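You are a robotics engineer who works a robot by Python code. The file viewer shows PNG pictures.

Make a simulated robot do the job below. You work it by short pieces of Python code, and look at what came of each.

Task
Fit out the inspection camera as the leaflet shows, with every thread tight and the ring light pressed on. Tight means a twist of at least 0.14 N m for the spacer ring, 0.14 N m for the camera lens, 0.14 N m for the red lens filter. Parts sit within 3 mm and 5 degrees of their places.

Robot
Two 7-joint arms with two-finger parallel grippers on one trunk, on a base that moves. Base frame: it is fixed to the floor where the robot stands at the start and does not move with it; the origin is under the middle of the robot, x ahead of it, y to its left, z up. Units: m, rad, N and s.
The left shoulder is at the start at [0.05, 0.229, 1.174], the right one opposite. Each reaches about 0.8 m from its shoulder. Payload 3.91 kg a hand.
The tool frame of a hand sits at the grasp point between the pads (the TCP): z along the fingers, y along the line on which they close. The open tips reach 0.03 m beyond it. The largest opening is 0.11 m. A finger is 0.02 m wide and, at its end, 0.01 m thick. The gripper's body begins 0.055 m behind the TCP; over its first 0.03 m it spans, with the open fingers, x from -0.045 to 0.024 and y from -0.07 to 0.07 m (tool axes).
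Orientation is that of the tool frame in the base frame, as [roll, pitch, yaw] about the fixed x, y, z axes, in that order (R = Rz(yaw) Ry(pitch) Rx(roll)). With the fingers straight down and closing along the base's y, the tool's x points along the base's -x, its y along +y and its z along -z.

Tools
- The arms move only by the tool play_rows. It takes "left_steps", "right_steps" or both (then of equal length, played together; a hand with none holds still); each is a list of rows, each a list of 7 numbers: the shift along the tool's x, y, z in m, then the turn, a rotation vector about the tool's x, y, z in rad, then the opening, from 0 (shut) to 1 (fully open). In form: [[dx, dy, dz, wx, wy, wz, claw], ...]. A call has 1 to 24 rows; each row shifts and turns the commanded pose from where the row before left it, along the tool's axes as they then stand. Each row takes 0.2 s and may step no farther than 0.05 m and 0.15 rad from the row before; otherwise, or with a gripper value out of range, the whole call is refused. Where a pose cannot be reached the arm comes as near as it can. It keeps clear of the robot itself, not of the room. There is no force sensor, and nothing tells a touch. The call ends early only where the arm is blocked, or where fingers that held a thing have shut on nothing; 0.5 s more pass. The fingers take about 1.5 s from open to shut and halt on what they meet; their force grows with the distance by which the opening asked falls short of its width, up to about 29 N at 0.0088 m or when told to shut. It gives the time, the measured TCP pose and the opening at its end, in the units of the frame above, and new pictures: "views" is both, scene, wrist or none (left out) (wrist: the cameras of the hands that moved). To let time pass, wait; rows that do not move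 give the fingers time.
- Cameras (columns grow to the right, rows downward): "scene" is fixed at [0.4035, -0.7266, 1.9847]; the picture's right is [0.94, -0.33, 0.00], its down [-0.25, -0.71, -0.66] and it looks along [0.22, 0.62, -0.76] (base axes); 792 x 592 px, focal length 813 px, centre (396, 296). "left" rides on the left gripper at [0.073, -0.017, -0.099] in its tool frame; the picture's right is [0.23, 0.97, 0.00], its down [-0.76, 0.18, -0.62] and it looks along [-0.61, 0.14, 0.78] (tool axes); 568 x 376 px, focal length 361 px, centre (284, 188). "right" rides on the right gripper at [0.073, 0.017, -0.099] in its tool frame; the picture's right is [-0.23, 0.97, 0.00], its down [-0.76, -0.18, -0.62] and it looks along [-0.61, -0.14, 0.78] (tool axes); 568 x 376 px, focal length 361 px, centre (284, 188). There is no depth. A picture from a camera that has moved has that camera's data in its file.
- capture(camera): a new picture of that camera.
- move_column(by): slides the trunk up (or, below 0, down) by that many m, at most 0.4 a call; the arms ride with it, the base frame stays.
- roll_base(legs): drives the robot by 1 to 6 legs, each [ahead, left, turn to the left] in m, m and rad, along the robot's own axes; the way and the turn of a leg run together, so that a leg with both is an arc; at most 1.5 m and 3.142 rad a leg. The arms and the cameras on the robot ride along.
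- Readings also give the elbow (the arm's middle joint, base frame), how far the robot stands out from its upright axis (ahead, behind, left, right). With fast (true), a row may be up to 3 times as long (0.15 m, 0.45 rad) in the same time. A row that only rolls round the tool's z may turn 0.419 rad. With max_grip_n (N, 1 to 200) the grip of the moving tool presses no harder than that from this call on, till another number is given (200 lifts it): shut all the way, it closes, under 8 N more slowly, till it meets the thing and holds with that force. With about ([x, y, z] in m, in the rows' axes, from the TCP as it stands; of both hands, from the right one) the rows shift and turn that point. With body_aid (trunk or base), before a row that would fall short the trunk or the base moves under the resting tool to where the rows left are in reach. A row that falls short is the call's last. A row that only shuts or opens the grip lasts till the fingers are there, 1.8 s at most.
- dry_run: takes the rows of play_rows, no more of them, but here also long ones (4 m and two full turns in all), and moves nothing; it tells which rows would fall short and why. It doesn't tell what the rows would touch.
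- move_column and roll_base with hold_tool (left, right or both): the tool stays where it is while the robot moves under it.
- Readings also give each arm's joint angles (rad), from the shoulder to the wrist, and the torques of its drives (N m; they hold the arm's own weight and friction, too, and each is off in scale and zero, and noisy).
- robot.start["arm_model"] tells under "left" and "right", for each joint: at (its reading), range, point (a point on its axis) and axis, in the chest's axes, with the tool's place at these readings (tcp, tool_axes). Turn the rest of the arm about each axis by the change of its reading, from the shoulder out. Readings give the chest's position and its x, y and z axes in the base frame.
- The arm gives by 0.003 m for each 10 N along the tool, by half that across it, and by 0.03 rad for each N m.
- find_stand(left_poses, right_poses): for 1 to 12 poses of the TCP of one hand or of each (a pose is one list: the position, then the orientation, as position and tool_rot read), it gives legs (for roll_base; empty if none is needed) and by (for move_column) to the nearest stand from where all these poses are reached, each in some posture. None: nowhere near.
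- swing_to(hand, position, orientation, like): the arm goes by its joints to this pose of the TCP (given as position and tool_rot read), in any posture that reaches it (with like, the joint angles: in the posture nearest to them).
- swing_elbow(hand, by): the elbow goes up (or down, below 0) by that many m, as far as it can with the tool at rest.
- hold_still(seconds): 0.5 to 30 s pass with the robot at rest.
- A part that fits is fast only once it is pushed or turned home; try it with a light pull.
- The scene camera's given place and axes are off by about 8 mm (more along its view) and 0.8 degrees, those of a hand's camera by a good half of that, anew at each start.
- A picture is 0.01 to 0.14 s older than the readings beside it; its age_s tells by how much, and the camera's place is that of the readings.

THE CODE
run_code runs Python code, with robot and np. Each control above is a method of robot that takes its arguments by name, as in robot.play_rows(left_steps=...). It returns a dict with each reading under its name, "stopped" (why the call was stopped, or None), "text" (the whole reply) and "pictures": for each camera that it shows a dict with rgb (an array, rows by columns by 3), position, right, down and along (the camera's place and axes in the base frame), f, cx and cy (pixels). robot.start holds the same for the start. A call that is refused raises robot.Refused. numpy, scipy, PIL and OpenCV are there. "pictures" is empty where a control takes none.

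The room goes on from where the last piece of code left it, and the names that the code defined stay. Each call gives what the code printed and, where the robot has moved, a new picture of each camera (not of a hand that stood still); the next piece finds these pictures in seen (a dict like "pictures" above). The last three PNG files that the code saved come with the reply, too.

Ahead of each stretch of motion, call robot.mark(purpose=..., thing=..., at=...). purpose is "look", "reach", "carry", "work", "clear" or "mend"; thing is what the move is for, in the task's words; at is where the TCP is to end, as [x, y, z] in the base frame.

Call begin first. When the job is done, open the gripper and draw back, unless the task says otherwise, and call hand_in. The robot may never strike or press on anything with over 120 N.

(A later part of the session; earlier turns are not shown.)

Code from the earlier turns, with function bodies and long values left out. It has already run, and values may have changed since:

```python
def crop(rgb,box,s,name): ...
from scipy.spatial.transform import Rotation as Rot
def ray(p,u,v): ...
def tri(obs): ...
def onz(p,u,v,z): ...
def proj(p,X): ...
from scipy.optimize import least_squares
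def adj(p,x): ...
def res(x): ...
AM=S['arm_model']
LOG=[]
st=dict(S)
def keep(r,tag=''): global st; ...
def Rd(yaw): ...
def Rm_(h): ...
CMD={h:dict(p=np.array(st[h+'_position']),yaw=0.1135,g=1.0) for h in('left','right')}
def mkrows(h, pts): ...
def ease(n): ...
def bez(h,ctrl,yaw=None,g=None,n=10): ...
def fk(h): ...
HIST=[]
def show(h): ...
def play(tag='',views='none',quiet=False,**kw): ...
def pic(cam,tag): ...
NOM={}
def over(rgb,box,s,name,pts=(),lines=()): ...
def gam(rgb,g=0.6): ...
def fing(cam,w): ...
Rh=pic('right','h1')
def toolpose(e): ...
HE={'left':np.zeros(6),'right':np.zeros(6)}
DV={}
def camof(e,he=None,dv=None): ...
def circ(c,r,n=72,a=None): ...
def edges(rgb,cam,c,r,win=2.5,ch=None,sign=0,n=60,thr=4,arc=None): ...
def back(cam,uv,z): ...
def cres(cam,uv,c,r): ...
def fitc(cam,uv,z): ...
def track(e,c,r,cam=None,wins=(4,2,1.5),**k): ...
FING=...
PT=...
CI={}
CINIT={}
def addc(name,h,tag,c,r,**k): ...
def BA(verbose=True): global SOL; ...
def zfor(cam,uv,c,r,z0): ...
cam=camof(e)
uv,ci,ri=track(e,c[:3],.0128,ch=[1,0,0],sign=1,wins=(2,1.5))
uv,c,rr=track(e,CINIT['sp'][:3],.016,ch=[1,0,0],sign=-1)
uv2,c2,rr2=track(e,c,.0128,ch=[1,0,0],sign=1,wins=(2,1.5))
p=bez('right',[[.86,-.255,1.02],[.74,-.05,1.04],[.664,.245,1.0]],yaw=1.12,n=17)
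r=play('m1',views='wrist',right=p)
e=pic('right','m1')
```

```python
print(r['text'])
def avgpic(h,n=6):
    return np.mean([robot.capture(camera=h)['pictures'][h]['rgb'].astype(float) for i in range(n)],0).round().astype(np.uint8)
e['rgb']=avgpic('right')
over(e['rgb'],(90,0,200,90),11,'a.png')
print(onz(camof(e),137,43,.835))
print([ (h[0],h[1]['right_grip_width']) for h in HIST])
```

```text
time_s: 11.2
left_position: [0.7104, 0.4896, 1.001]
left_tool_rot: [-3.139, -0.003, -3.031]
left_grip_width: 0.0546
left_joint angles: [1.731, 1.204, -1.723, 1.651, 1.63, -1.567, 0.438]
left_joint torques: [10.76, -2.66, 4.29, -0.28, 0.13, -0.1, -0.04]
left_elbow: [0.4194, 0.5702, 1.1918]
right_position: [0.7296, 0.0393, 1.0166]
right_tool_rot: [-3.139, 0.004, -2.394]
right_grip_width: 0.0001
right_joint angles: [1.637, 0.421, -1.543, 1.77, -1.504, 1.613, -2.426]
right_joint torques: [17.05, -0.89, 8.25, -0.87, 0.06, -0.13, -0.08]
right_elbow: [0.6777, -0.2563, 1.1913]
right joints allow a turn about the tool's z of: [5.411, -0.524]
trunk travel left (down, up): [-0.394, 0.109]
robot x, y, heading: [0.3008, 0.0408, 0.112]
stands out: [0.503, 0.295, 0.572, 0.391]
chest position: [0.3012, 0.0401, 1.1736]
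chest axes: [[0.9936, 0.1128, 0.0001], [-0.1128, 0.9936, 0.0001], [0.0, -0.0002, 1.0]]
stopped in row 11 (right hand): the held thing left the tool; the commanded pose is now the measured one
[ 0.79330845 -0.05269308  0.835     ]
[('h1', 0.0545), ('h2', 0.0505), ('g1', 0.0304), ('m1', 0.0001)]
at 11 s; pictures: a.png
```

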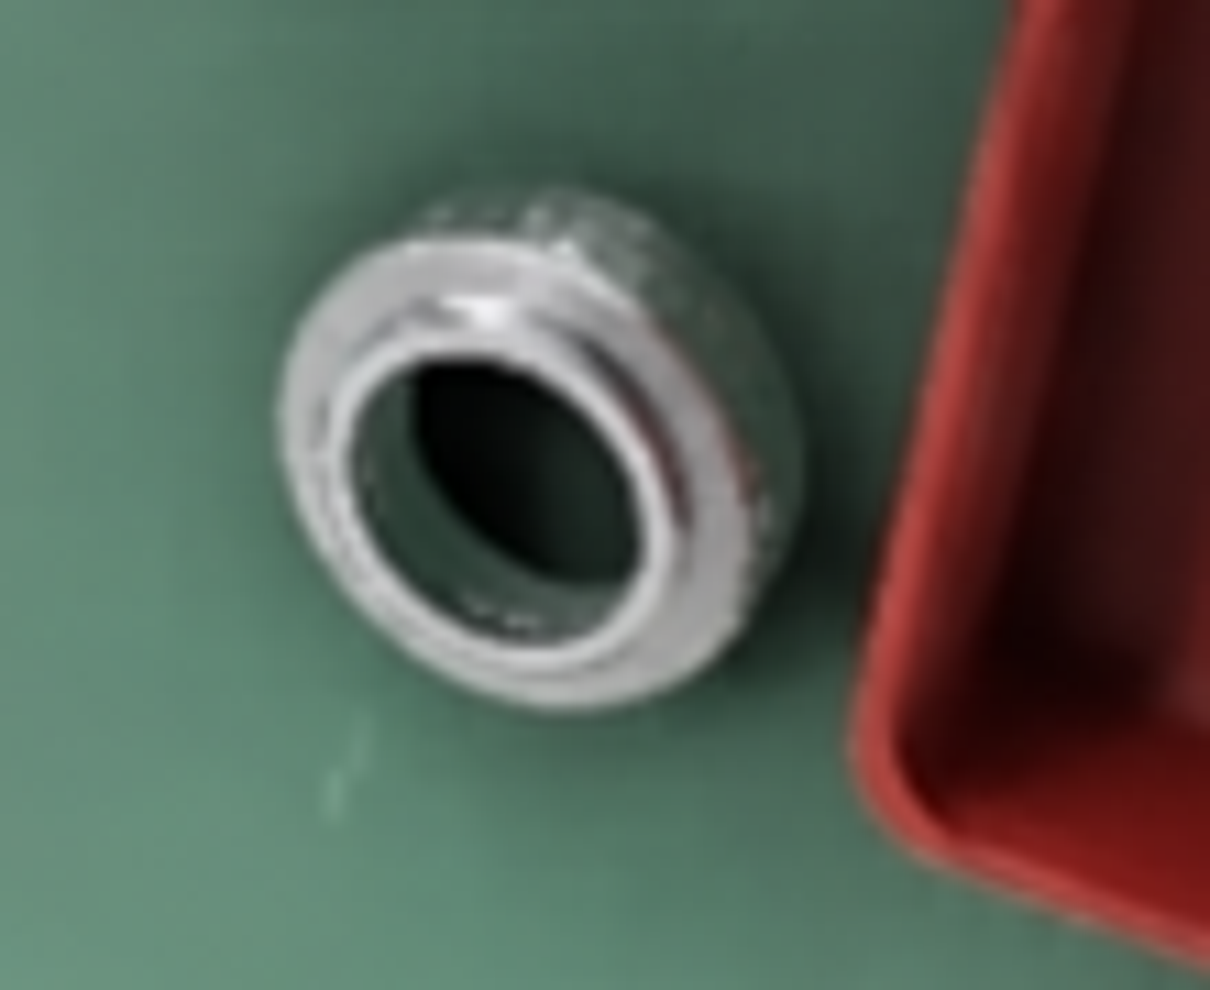

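```python
from scipy.spatial.transform import Slerp
from math import comb
tp=toolpose(e)
CMD['right']=dict(p=tp[0],R=tp[1],g=0.0);CMD['left']=dict(p=CMD['left']['p'],R=Rd(0.1135),g=0.5)
def mkrows(h,pts):
    c=CMD[h];p,Rc=c['p'],c['R'];rows=[]
    for q,Rn,g in pts:
        rows.append([*map(float,Rc.T@(np.array(q)-p)),*map(float,Rot.from_matrix(Rc.T@Rn).as_rotvec().round(9)),float(g)]);p,Rc=np.array(q),Rn
    return rows
def bez(h,ctrl,R=None,g=None,n=10,c=None):
    c=CMD[h] if c is None else dict(p=c[0],R=c[1],g=c[2]);P_=np.array([c['p']]+[np.array(x,float) for x in ctrl]);m=len(P_)-1
    R=c['R'] if R is None else R;g=c['g'] if g is None else g;sl_=Slerp([0,1],Rot.from_matrix([c['R'],R]))
    tt=np.linspace(0,1,400);B=sum(comb(m,k)*(tt**k*(1-tt)**(m-k))[:,None]*P_[k] for k in range(m+1))
    sl=np.r_[0,np.cumsum(np.linalg.norm(np.diff(B,axis=0),axis=1))]+tt*1e-9;sl/=sl[-1]
    return [(np.array([np.interp(s,sl,B[:,i]) for i in range(3)]),sl_(min(s,1)).as_matrix(),min(1,max(0,c['g']+(g-c['g'])*s))) for s in ease(n)]
def yawof(Rm): return np.arctan2(-Rm[1,0],-Rm[0,0])
def show(h):
    c=CMD[h];p=np.array(st[h+'_position']);e=Rot.from_matrix(Rm_(h)@c['R'].T).as_rotvec()
    print(h,'t',st['time_s'],'cmd',c['p'].round(4),'yaw',round(yawof(c['R']),3),'err mm',((p-c['p'])*1e3).round(1),'fk',((fk(h)[0]-c['p'])*1e3).round(1),'rot',e.round(4),'w',st[h+'_grip_width'],'\n  q',st[h+'_joint angles'],'tq',st[h+'_joint torques'],'elb',st[h+'_elbow'],'chest z',st['chest position'][2])
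def play(tag='',views='none',quiet=False,**kw):
    hs={h:kw.pop(h) for h in('left','right') if h in kw}
    r=robot.play_rows(**{h+'_steps':mkrows(h,p) for h,p in hs.items()},**({} if views=='none' else {'views':views}),**kw)
    for h,p in hs.items(): CMD[h]=dict(p=np.array(p[-1][0],float),R=p[-1][1],g=p[-1][2])
    n0=len(LOG);keep(r,tag)
    for e in LOG[n0:]:
        if e['cam']!='scene': e['cmd']=dict(CMD[e['cam']]);e['fk']=fk(e['cam'])
    HIST.append((tag,dict(st),{h:dict(CMD[h]) for h in CMD}))
    if not quiet:
        for h in hs: show(h)
    if r['stopped']:
        print('STOPPED',r['stopped'])
        for h in hs: CMD[h]['p']=(np.array(st[h+'_position'])+fk(h)[0])/2;CMD[h]['R']=Rm_(h)
    return r
def chk(**kw):
    for h,p in kw.items():
        a=np.array(mkrows(h,p));print(h,len(a),'max step',np.linalg.norm(a[:,:3],axis=1).max().round(4),np.linalg.norm(a[:,3:6],axis=1).max().round(3))
    print(robot.dry_run(**{h+'_steps':mkrows(h,p) for h,p in kw.items()})['text'])
u=addc('sp2','right','m1',onz(camof(e),90+515/11,475/11,.8305),.016,ch=[1,0,0],sign=-1)
print('tray corner',onz(camof(e),90+850/11,770/11,.845),onz(camof(e),90+1015/11,0,.845))
c=CINIT['sp2']
p=bez('right',[[c[0],c[1],.97],[c[0],c[1],.892]],R=Rd(-1.35),g=0.42,n=19);chk(right=p)
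robot.mark(purpose='mend',thing='spacer ring',at=[c[0],c[1],.85])
r=play('h3',views='wrist',right=p)
e=pic('right','h3')
u=addc('sp2','right','h3',c[:3],.016,ch=[1,0,0],sign=-1,wins=(7,3,1.5))
over(e['rgb'],(190,30,390,180),7,'a.png',pts=u)
```

```text
sp2 right m1 59 [ 0.796  -0.0534  0.8305] 0.01604 rms 0.33
tray corner [ 0.79724422 -0.02512149  0.845     ] [ 0.74500405 -0.03169609  0.845     ]
right 19 max step 0.0127 0.148
every row is in reach
right t 15.4 cmd [ 0.796  -0.0534  0.892 ] yaw -1.35 err mm [ 0.2 -0.1 -0.9] fk [-0.2  0.9 -0.3] rot [-0.0011  0.0004 -0.0046] w 0.0466 
  q [1.422, 0.613, -1.655, 1.627, -1.703, 1.41, -0.646] tq [16.66, -0.48, 8.65, 0.35, 0.01, -0.08, -0.1] elb [0.6538, -0.3113, 1.1349] chest z 1.1735
sp2 right h3 60 [ 0.7951 -0.0543  0.8305] 0.01581 rms 0.46
at 15 s; pictures: scene, right, a.png
```

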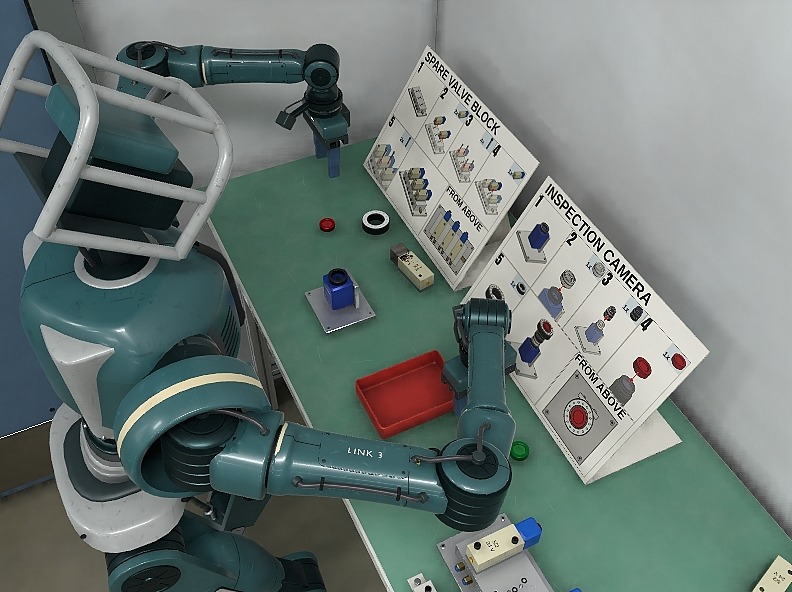

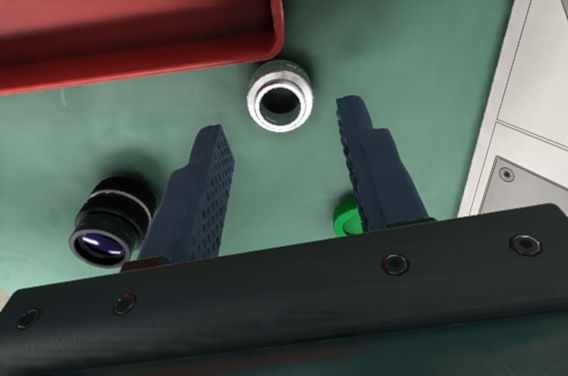

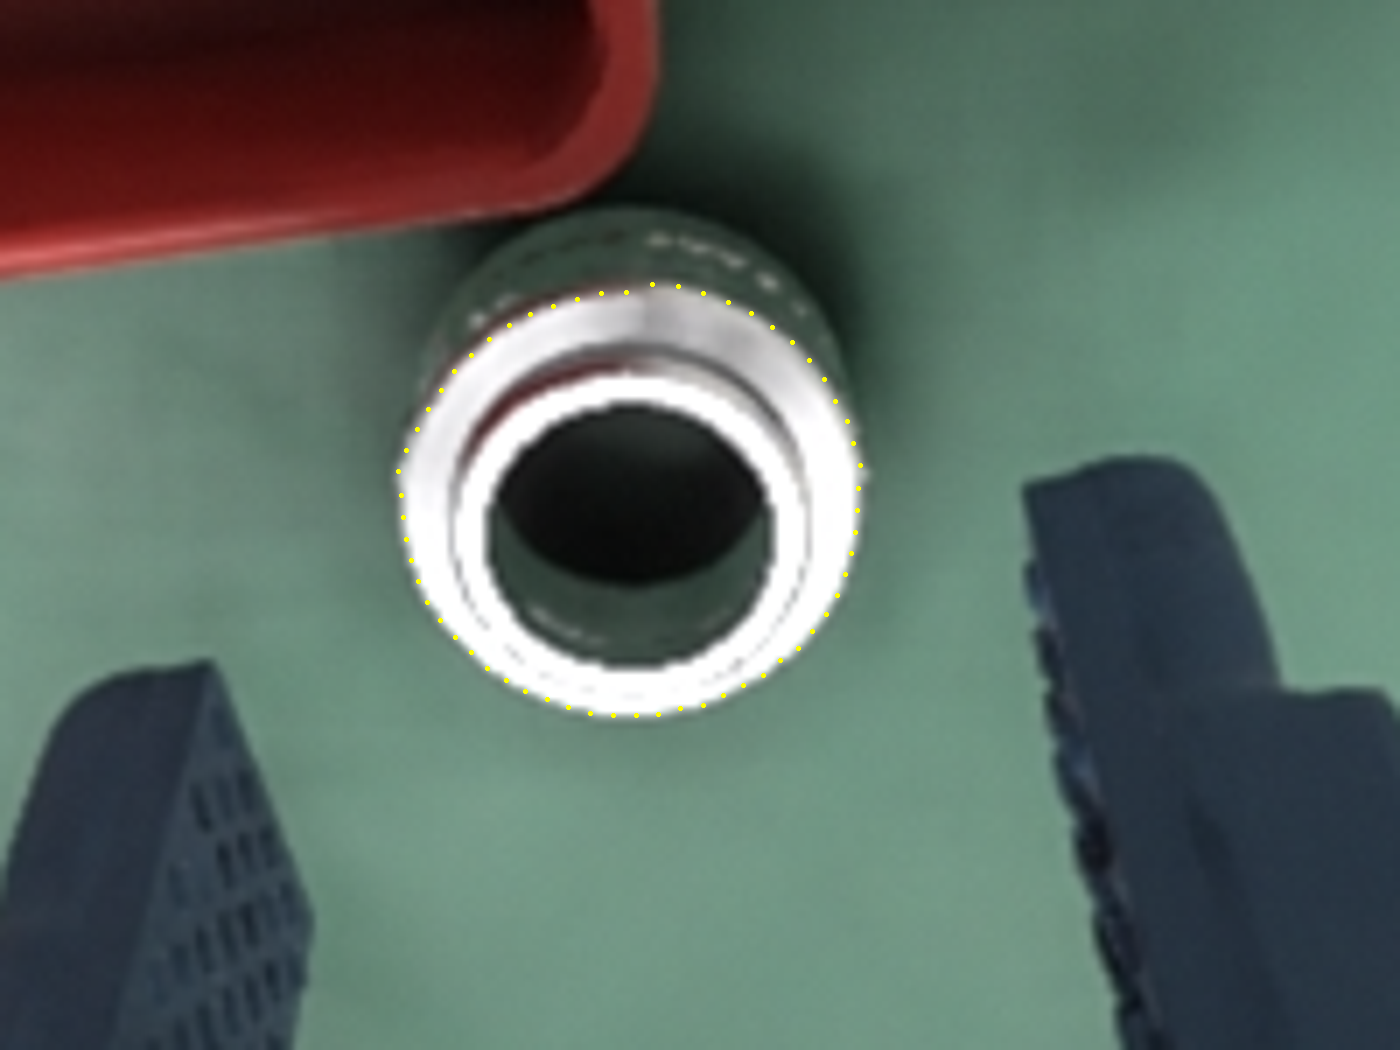

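```python
em=pic('right','m1')
addc('sp2i','right','m1',onz(camof(em),90+497/11,503/11,.835),.0097,ch=[1,0,0],sign=1,wins=(2,1.5))
addc('sp2i','right','h3',onz(camof(e),190+632/7,30+537/7,.835),.0097,ch=[1,0,0],sign=1,wins=(2,1.5))
def dark(rgb,u,v,w=2):
    g=rgb.astype(float).mean(2)
    for it in range(2):
        i,j=int(v),int(u);a=g[i-w:i+w+1,j-w:j+w+1];a=np.clip(np.percentile(a,55)-a,0,None)**2;yy,xx=np.mgrid[i-w:i+w+1,j-w:j+w+1]+.5
        u,v=(a*xx).sum()/a.sum(),(a*yy).sum()/a.sum()
    return float(u),float(v)
a=dark(em['rgb'],552,15);b=dark(em['rgb'],474,111);print(a,b)
PT['nr'].append(('right','m1',*a));PT['fr'].append(('right','m1',*b))
FING['right']+=[(1,1,0.0464,190+1021/7,30+484/7),(-1,1,.0464,190+213/7,30+657/7),(-1,-1,.0464,190+316/7,30+920/7)]
CI.pop('green')
BA()
cam=camof(e);c=CINIT['sp2']
print('bottom',zfor(cam,(190+635/7,30+205/7),c,.0157,.816))
over(em['rgb'],(448,0,568,160),7,'a.png',pts=[a,b])
over(gam(e['rgb']),(50,160,170,280),8,'b.png')
```

```text
sp2i right m1 60 [ 0.7961 -0.0533  0.835 ] 0.00983 rms 0.13
sp2i right h3 60 [ 0.795  -0.0541  0.835 ] 0.00981 rms 0.15
(552.872854540272, 16.20718598203305) (474.46701079542635, 110.50382681194583)
cost 65.1 fg [-0.35  0.7   2.59] [0.05 0.11 1.47]
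left [ 4.1 -1.4 -4.2 -6.3 -6.  11.4] +- [0.4 0.4 1.5 2.1 2.2 1.4]
right [ 1.5  0.7 -1.7 -2.6 -3.5  0.5] +- [0.3 0.3 1.5 1.4 1.9 1.2]
nr [0.6228 0.2085 0.8288] [0.6 0.7 1.9]
nl [0.612  0.3012 0.829 ] [0.9 0.9 2.6]
fr [0.7057 0.218  0.829 ] [0.7 0.8 2. ]
vf [ 0.77   -0.2383  0.8244] [0.6 1.1 2.2]
sp [ 0.8552 -0.2555  0.8356  0.0159] [0.53 0.32 1.71 0.08]
rl [0.798  0.4517 0.8308 0.028 ] [1.17 0.66 2.15 0.16]
sp2 [ 0.7952 -0.0543  0.8298  0.016 ] [0.46 0.57 1.91 0.11]
sp2i [ 0.7952 -0.0541  0.8347  0.0099] [0.46 0.57 1.89 0.07]
bottom 0.8135635866152472
at 15 s; pictures: a.png, b.png
```

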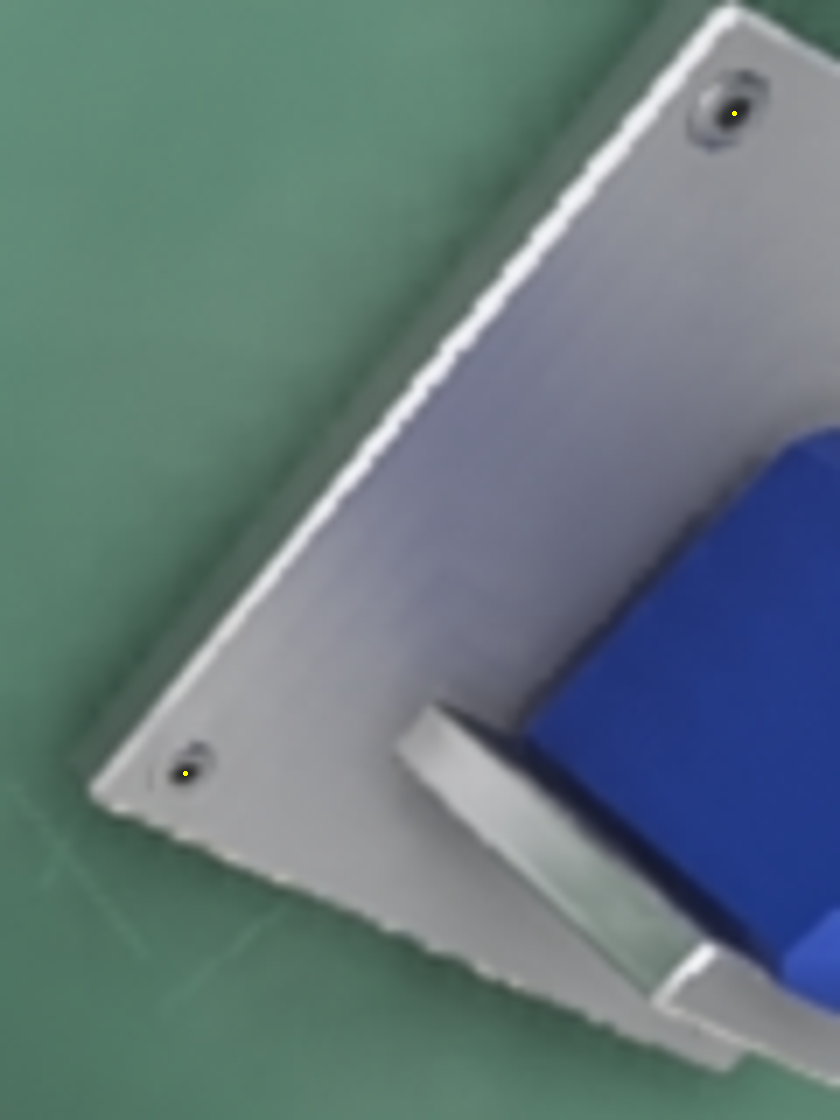

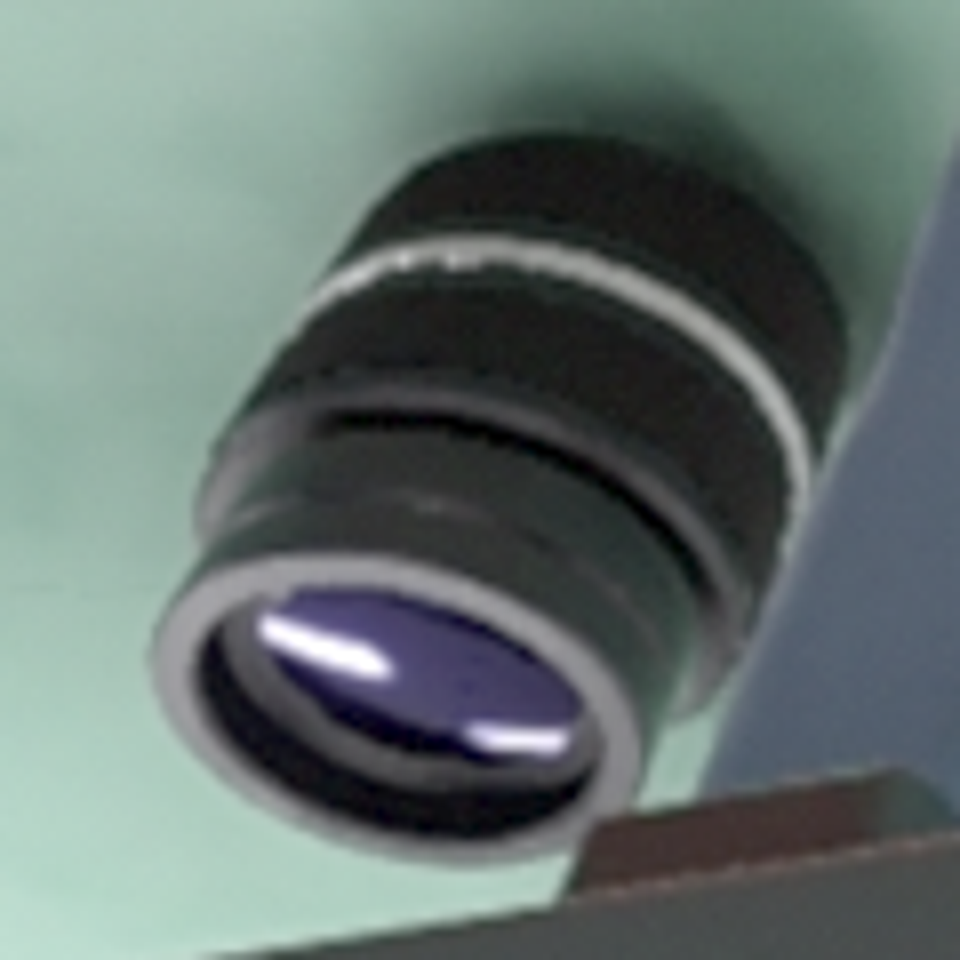

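```python
def fkq(h,q):
    m=AM[h];T=np.eye(4);J=[]
    for qi,a,p,ax in zip(q,m['at'],m['point'],m['axis']):
        ax=np.array(ax)/np.linalg.norm(ax);J.append((T[:3,:3]@p+T[:3,3],T[:3,:3]@ax));Rj=Rot.from_rotvec(ax*(qi-a)).as_matrix();Tj=np.eye(4);Tj[:3,:3]=Rj;Tj[:3,3]=np.array(p)-Rj@p;T=T@Tj
    A=np.array(st['chest axes']).T;o=np.array(st['chest position']);t=T[:3,:3]@m['tcp']+T[:3,3]
    Jm=np.array([np.r_[A@np.cross(ax,t-p),A@ax] for p,ax in J]).T
    return A@t+o,A@T[:3,:3]@np.array(m['tool_axes']).T,Jm,A@J[3][0]+o
def sim(h,pts,q=None,every=3):
    q=np.array(st[h+'_joint angles']) if q is None else q.copy()
    for i,(p,Rn,g) in enumerate(pts):
        for it in range(12):
            t,Rt,J,el=fkq(h,q);er=np.r_[p-t,Rot.from_matrix(Rn@Rt.T).as_rotvec()];q=q+0.6*J.T@np.linalg.solve(J@J.T+1e-5*np.eye(6),er)
        if i%every==0 or i==len(pts)-1: print(h,i,q.round(2),el.round(3),np.abs(er).max().round(4))
    return q
HX=np.array([np.cos(.113),np.sin(.113),0]);HY=np.array([-np.sin(.113),np.cos(.113),0])
RH_R=Rot.from_rotvec(HX*np.pi/2).as_matrix()@Rd(.113-np.pi/2);RH_L=Rot.from_rotvec(-HX*np.pi/2).as_matrix()@Rd(.113)
H0=np.array([.742,.14,1.08])
pr=bez('right',[[.795,-.054,1.02],H0-HY*.025],R=RH_R,n=16)
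pl=bez('left',[[.71,.42,1.05],H0+HY*.10],R=RH_L,n=16)
sim('right',pr);ql=sim('left',pl);chk(left=pl,right=pr)
pl2=pl+bez('left',[H0+HY*.027],n=4,c=pl[-1]);pr2=[(a,b,.28) for a,b,_ in pr+[pr[-1]]*4]
chk(left=pl2,right=pr2)
sim('left',bez('left',[[.72,.28,1.08],[.663,.263,1.0]],R=Rd(1.7),n=20,c=pl2[-1]),q=ql)
```

```text
right 0 [ 1.42  0.64 -1.63  1.64 -1.67  1.39 -0.67] [ 0.651 -0.321  1.134] 0.0
right 3 [ 1.41  0.75 -1.51  1.69 -1.5   1.31 -0.76] [ 0.635 -0.35   1.137] 0.0
right 6 [ 1.35  0.82 -1.35  1.72 -1.26  1.17 -0.84] [ 0.62  -0.369  1.128] 0.0
right 9 [ 1.21  0.81 -1.2   1.76 -1.04  0.95 -0.93] [ 0.614 -0.368  1.099] 0.0
right 12 [ 1.03  0.72 -1.08  1.79 -0.89  0.75 -1.07] [ 0.612 -0.347  1.056] 0.0
right 15 [ 0.91  0.62 -1.    1.78 -0.81  0.66 -1.18] [ 0.608 -0.322  1.02 ] 0.0
left 0 [ 1.73  1.21 -1.71  1.65  1.67 -1.56  0.44] [0.418 0.569 1.191] 0.0
left 3 [ 1.72  1.23 -1.65  1.64  1.89 -1.5   0.41] [0.413 0.571 1.19 ] 0.0
left 6 [ 1.64  1.25 -1.59  1.65  2.21 -1.37  0.36] [0.41  0.572 1.182] 0.0
left 9 [ 1.51  1.23 -1.54  1.69  2.55 -1.17  0.22] [0.414 0.571 1.166] 0.0
left 12 [ 1.34  1.18 -1.47  1.72  2.86 -1.01  0.  ] [0.427 0.565 1.144] 0.0
left 15 [ 1.21  1.11 -1.41  1.74  3.05 -0.95 -0.16] [0.441 0.557 1.122] 0.0
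left 16 max step 0.0222 0.131
right 16 max step 0.0231 0.131
every row is in reach
left 20 max step 0.0228 0.131
right 20 max step 0.0231 0.131
every row is in reach
left 0 [ 1.25  0.99 -1.45  1.82  3.   -0.71 -0.08] [0.474 0.54  1.118] 0.0
left 3 [ 1.43  1.1  -1.6   1.94  2.88 -0.56  0.21] [0.452 0.556 1.15 ] 0.0
left 6 [ 1.85  1.17 -1.97  2.07  2.53 -0.44  0.84] [0.428 0.565 1.204] 0.0
left 9 [ 2.35  1.08 -2.43  2.16  2.13 -0.46  1.59] [0.418 0.552 1.274] 0.0
left 12 [ 2.55  0.84 -2.64  2.19  2.02 -0.56  2.08] [0.433 0.511 1.343] 0.0
left 15 [ 2.55  0.6  -2.67  2.17  2.1  -0.67  2.35] [0.464 0.459 1.381] 0.0
left 18 [ 2.5   0.46 -2.66  2.11  2.19 -0.78  2.49] [0.491 0.422 1.39 ] 0.0
left 19 [ 2.49  0.43 -2.66  2.1   2.22 -0.8   2.51] [0.497 0.414 1.39 ] 0.0
at 15 s; pictures: scene
```

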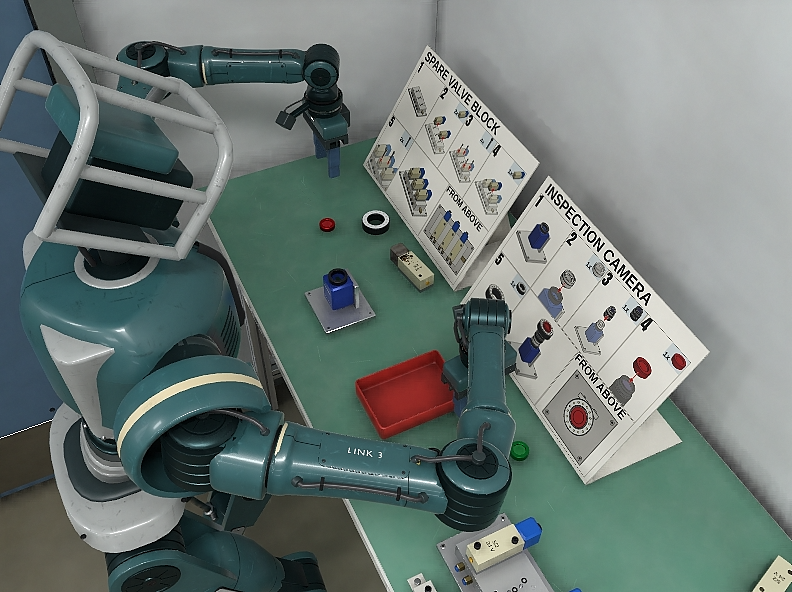

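```python
print('tool now',e['tp'][0]+DV['right','h3'][:3],CMD['right']['p'])
robot.mark(purpose='mend',thing='spacer ring',at=[.7952,-.0542,.8495])
p=bez('right',[[.7952,-.0545,.850]],g=0.39,n=3)
p.append((p[-1][0],p[-1][1],0.0))
r=play('g2',views='wrist',right=p,max_grip_n=200)
e=pic('right','g2')
uv,c,rr=track(e,CINIT['sp2'][:3],.016,ch=[1,0,0],sign=-1);print(c,rr)
uv2,c2,rr2=track(e,CINIT['sp2i'][:3],.0099,ch=[1,0,0],sign=1,wins=(2,1.5));print(c2,rr2)
print('in tool',e['tp'][1].T@(c-e['tp'][0]),e['tp'][1].T@(c2-e['tp'][0]))
over(e['rgb'],(190,80,390,210),7,'a.png',pts=np.r_[uv,uv2])
```

```text
tool now [ 0.79623548 -0.05328273  0.89200406] [ 0.79595294 -0.05335814  0.892     ]
right t 17.1 cmd [ 0.7952 -0.0545  0.85  ] yaw -1.35 err mm [-0.6 -0.1  0.2] fk [-0.1  0.5 -0.3] rot [-0.0011  0.0004  0.0014] w 0.0305 
  q [1.351, 0.595, -1.686, 1.58, -1.759, 1.339, -0.661] tq [16.6, 0.05, 8.06, 1.29, 0.04, -0.19, -0.1] elb [0.6521, -0.309, 1.1112] chest z 1.1735
[ 0.79526478 -0.05472542  0.82984783] 0.016165306731491552
[ 0.79529687 -0.05472002  0.83465673] 0.010063345408223005
in tool [ 0.00019335 -0.00020698  0.02030814] [ 0.00018643 -0.00017986  0.01549921]
at 17 s; pictures: scene, right, a.png
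```

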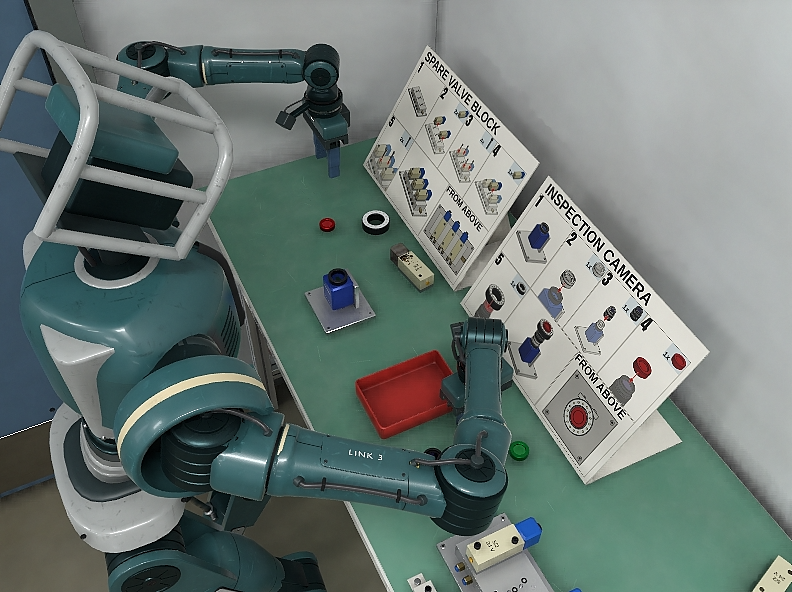

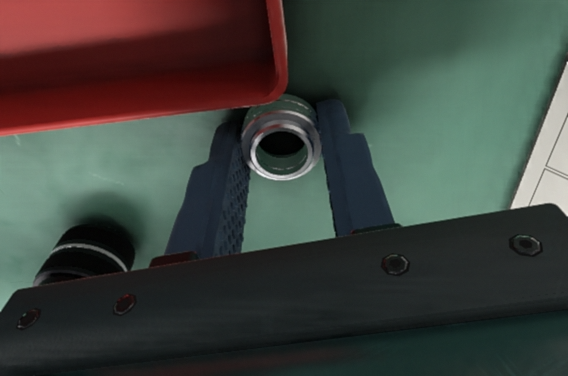

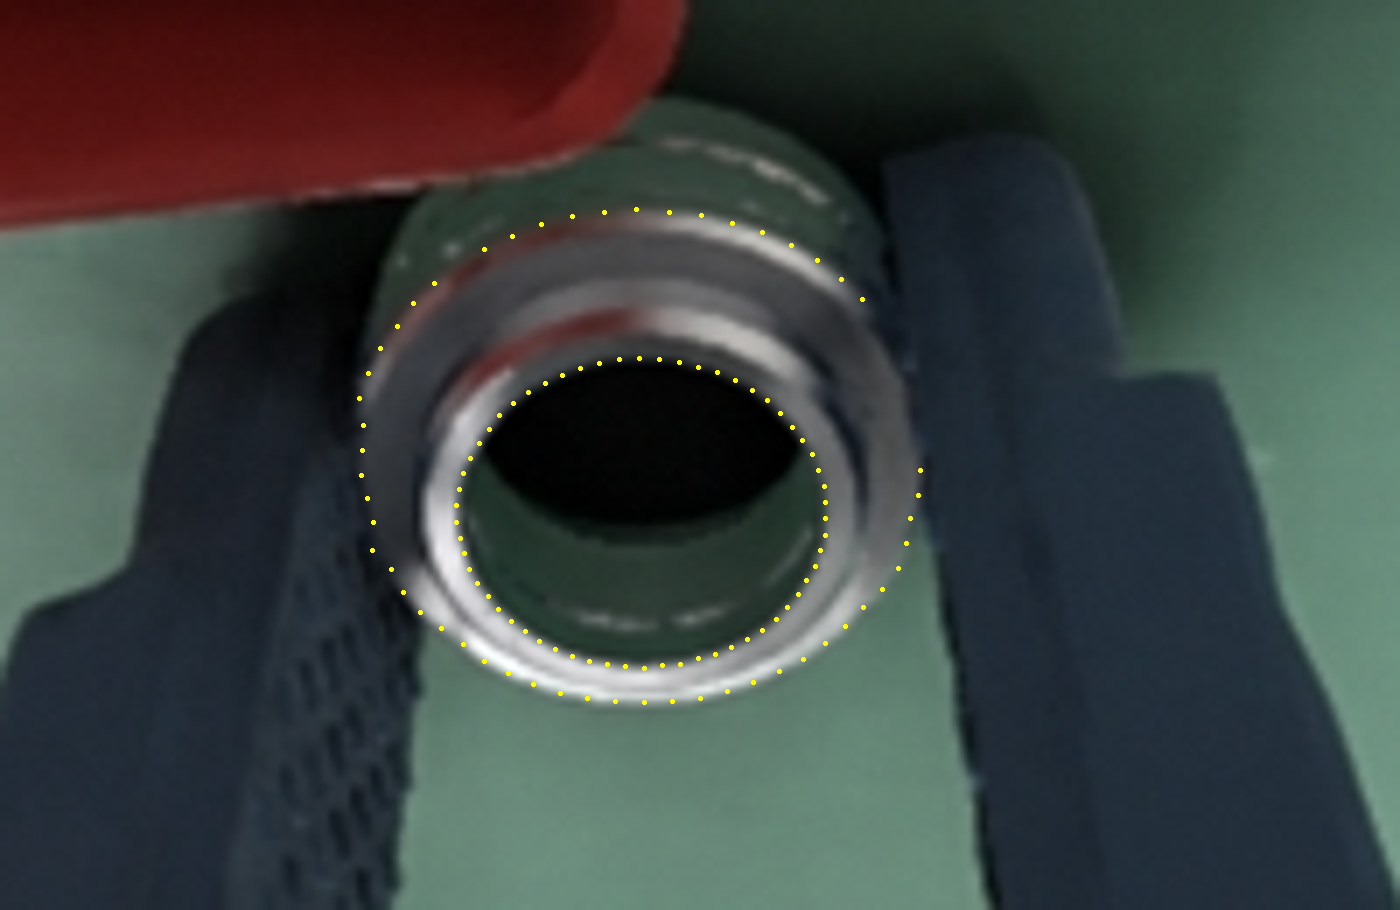

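```python
def intool(e,r,z0,**k):
    # circle of known radius in the tool frame (axis along tool z)
    cam=adj(NOM[e['cam']],HE[e['cam']]);c=np.array(z0,float) if np.ndim(z0) else np.array([0,0,z0])
    for w in k.pop('wins',(3,2,1.5)):
        uv=edges(e['rgb'],cam,c,r,win=w,**k)
        c=least_squares(lambda x:cres(cam,uv,x,r),c,loss='soft_l1',f_scale=.2,x_scale=1e-3).x
    return c,uv
print(intool(e,.0099,.0155,ch=[1,0,0],sign=1)[0])
robot.mark(purpose='mend',thing='spacer ring',at=[.745,.115,1.073])
r=play('l2',views='wrist',right=bez('right',[[.7955,-.057,.90]],n=4))
e=pic('right','l2');c,uv=intool(e,.0099,.0155,ch=[1,0,0],sign=1);print(c)
over(e['rgb'],(190,80,390,210),7,'a.png',pts=uv)
```

```text
[1.32026723e-03 9.92075634e-05 1.37309816e-02]
right t 18.4 cmd [ 0.7955 -0.057   0.9   ] yaw -1.35 err mm [-0.3  0.5  0.3] fk [-0.6 -0.2 -0.5] rot [-0.0011  0.0004  0.0014] w 0.0305 
  q [1.429, 0.63, -1.641, 1.644, -1.698, 1.429, -0.651] tq [17.01, -0.71, 8.51, 0.32, 0.04, -0.13, -0.13] elb [0.6541, -0.3186, 1.1358] chest z 1.1735
[0.0023268  0.00032846 0.01227707]
at 18 s; pictures: scene, right, a.png
```

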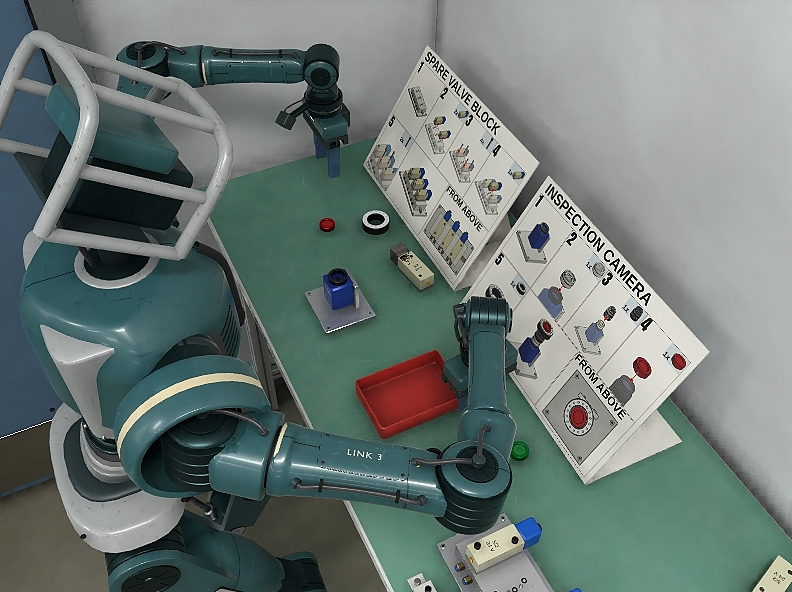

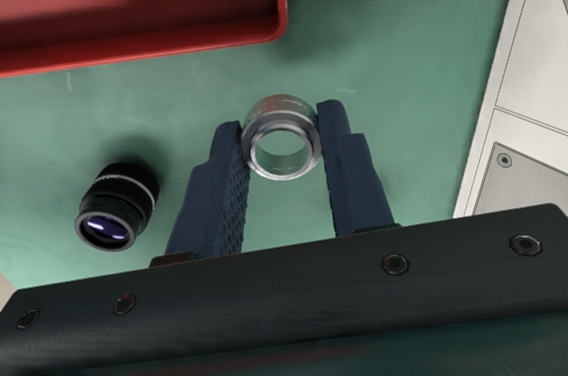

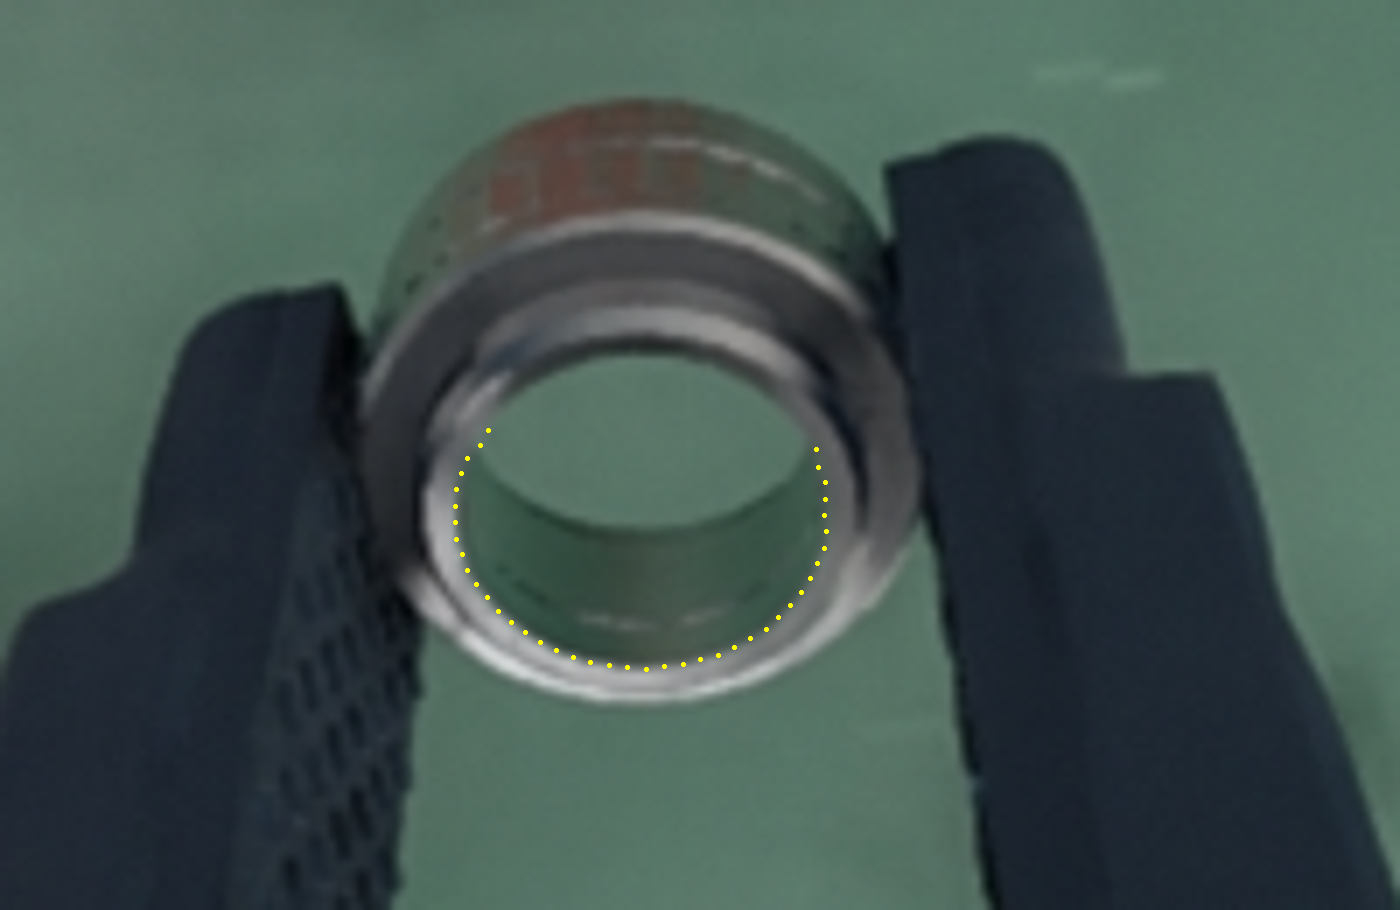

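```python
tl=np.radians(15)
RH_R=Rot.from_rotvec(HX*(np.pi/2+tl)).as_matrix()@Rd(.113);RH_L=Rot.from_rotvec(-HX*(np.pi/2-tl)).as_matrix()@Rd(.113+np.pi/2)
AX=RH_R[:,2];print(AX,RH_L[:,2],RH_R[:,1]@RH_L[:,1])
H0=np.array([.742,.13,1.08])
pr=bez('right',[[.795,-.04,1.0],H0-AX*.0275],R=RH_R,n=22)
pl=bez('left',[[.71,.38,1.07],H0+AX*.075],R=RH_L,g=0.46,n=22)
sim('right',pr,every=7);ql=sim('left',pl,every=7);chk(left=pl,right=pr)
```

```text
[-0.10891748  0.95976543  0.25881905] [ 0.10891748 -0.95976543 -0.25881905] -6.515313359199097e-16
right 0 [ 1.43  0.66 -1.63  1.67 -1.7   1.4  -0.67] [ 0.65  -0.325  1.136] 0.0
right 7 [ 1.36  0.92 -1.47  1.97 -1.74  0.93 -0.96] [ 0.601 -0.393  1.133] 0.0
right 14 [ 0.91  0.89 -1.1   1.97 -1.08  0.42 -2.18] [ 0.573 -0.39   1.053] 0.0
right 21 [ 0.6   0.46 -0.71  1.72 -0.75  0.8  -2.97] [ 0.563 -0.288  0.948] 0.0
left 0 [ 1.73  1.2  -1.72  1.64  1.66 -1.58  0.47] [0.423 0.567 1.192] 0.0
left 7 [ 1.73  1.07 -1.66  1.5   2.1  -1.68  0.9 ] [0.459 0.552 1.198] 0.0
left 14 [ 1.62  1.05 -1.61  1.6   2.58 -1.32  1.49] [0.466 0.55  1.182] 0.0
left 21 [ 1.52  1.06 -1.59  1.83  2.79 -0.82  1.75] [0.464 0.551 1.165] 0.0
left 22 max step 0.0187 0.119
right 22 max step 0.0153 0.134
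every row is in reach
at 18 s; pictures: scene
```

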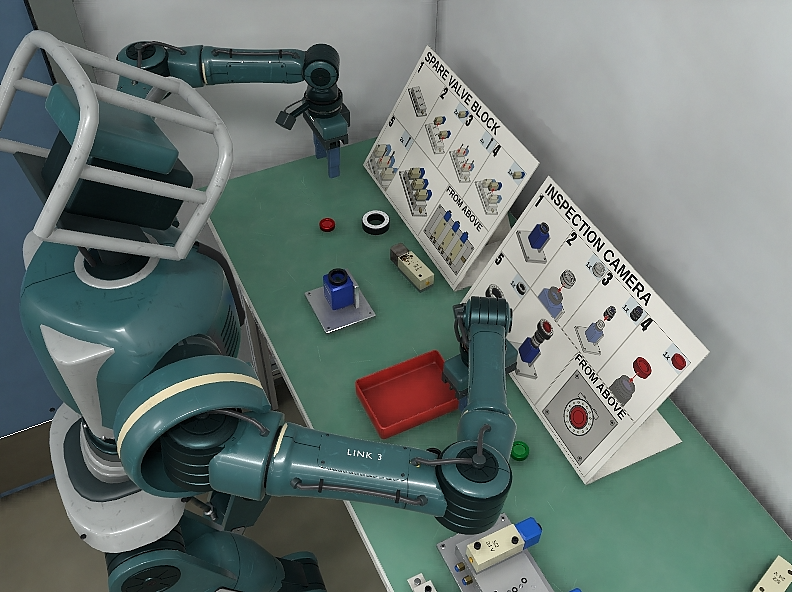

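```python
RH_R=Rot.from_rotvec(HX*(np.pi/2+tl)).as_matrix()@Rd(.113-np.pi/4);RH_L=Rot.from_rotvec(-HX*(np.pi/2-tl)).as_matrix()@Rd(.113+np.pi/4)
assert abs(RH_R[:,1]@RH_L[:,1])<1e-6
H0=np.array([.752,.13,1.10])
pr=bez('right',[[.80,-.02,1.0],H0-AX*.0275],R=RH_R,n=20)
pl=bez('left',[[.71,.38,1.08],H0+AX*.075],R=RH_L,g=0.46,n=20)
sim('right',pr,every=7);ql=sim('left',pl,every=7);chk(left=pl,right=pr)
robot.mark(purpose='mend',thing='spacer ring',at=list(map(float,(H0-AX*.0275).round(3))))
r=play('x1',views='wrist',left=pl,right=pr)
el=pic('left','x1');er=pic('right','x1')
over(el['rgb'],(170,20,410,200),6,'a.png');over(er['rgb'],(190,80,390,210),7,'b.png')
```

```text
Traceback (most recent call last):
  File "code22", line 3, in <module>
    assert abs(RH_R[:,1]@RH_L[:,1])<1e-6
           ^^^^^^^^^^^^^^^^^^^^^^^^^^^^^
AssertionError
at 18 s; pictures: none, as the robot has not moved
```

```python
RH_R=Rot.from_rotvec(HX*(np.pi/2+tl)).as_matrix()@Rd(.113-.4);RH_L=Rot.from_rotvec(-HX*(np.pi/2-tl)).as_matrix()@Rd(.113+np.pi/2+.4)
assert abs(RH_R[:,1]@RH_L[:,1])<1e-6
H0=np.array([.752,.13,1.10])
pr=bez('right',[[.80,-.02,1.0],H0-AX*.0275],R=RH_R,n=21)
pl=bez('left',[[.71,.38,1.08],H0+AX*.075],R=RH_L,g=0.46,n=21)
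qr=sim('right',pr,every=7);ql=sim('left',pl,every=7);chk(left=pl,right=pr)
assert abs(qr[6])<2.85 and 'every row' in robot.dry_run(left_steps=mkrows('left',pl),right_steps=mkrows('right',pr))['text']
robot.mark(purpose='mend',thing='spacer ring',at=list(map(float,(H0-AX*.0275).round(3))))
r=play('x1',views='wrist',left=pl,right=pr)
el=pic('left','x1');er=pic('right','x1')
over(el['rgb'],(170,20,410,200),6,'a.png');over(er['rgb'],(190,80,390,210),7,'b.png')
```

```text
right 0 [ 1.43  0.65 -1.62  1.67 -1.7   1.4  -0.67] [ 0.65  -0.324  1.136] 0.0
right 7 [ 1.33  0.89 -1.42  1.89 -1.59  0.95 -0.99] [ 0.607 -0.384  1.127] 0.0
right 14 [ 0.88  0.79 -0.98  1.87 -0.97  0.58 -2.01] [ 0.583 -0.369  1.036] 0.0
right 20 [ 0.67  0.47 -0.72  1.7  -0.73  0.79 -2.54] [ 0.576 -0.288  0.96 ] 0.0
left 0 [ 1.74  1.19 -1.72  1.64  1.66 -1.59  0.48] [0.425 0.567 1.193] 0.0
left 7 [ 1.74  1.01 -1.67  1.43  2.15 -1.76  1.05] [0.474 0.544 1.202] 0.0
left 14 [ 1.65  1.01 -1.63  1.55  2.68 -1.34  1.83] [0.478 0.543 1.188] 0.0
left 20 [ 1.61  1.03 -1.64  1.79  2.84 -0.84  2.16] [0.471 0.548 1.18 ] 0.0
left 21 max step 0.0202 0.143
right 21 max step 0.0165 0.13
every row is in reach
left t 23.1 cmd [0.7438 0.202  1.1194] yaw 2.705 err mm [-0.2  0.5  0.1] fk [1.3 1.9 0.2] rot [-0.0032  0.0044 -0.004 ] w 0.0517 
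  q [1.302, 1.011, -1.243, 1.782, 2.585, -0.913, 2.353] tq [12.26, 1.87, 4.76, 0.93, 0.8, 0.36, -0.07] elb [0.4714, 0.5446, 1.1314] chest z 1.1751
right t 23.1 cmd [0.755  0.1036 1.0929] yaw 0.222 err mm [0.2 1.  1.9] fk [1.7 1.6 0.2] rot [-0.0003  0.0044 -0.0057] w 0.0305 
  q [0.665, 0.469, -0.724, 1.703, -0.728, 0.782, -2.539] tq [13.86, -0.48, 6.46, 5.34, 0.68, -0.34, -0.13] elb [0.5758, -0.2886, 0.959] chest z 1.1751
at 23 s; pictures: scene, right, left, a.png, b.png
```

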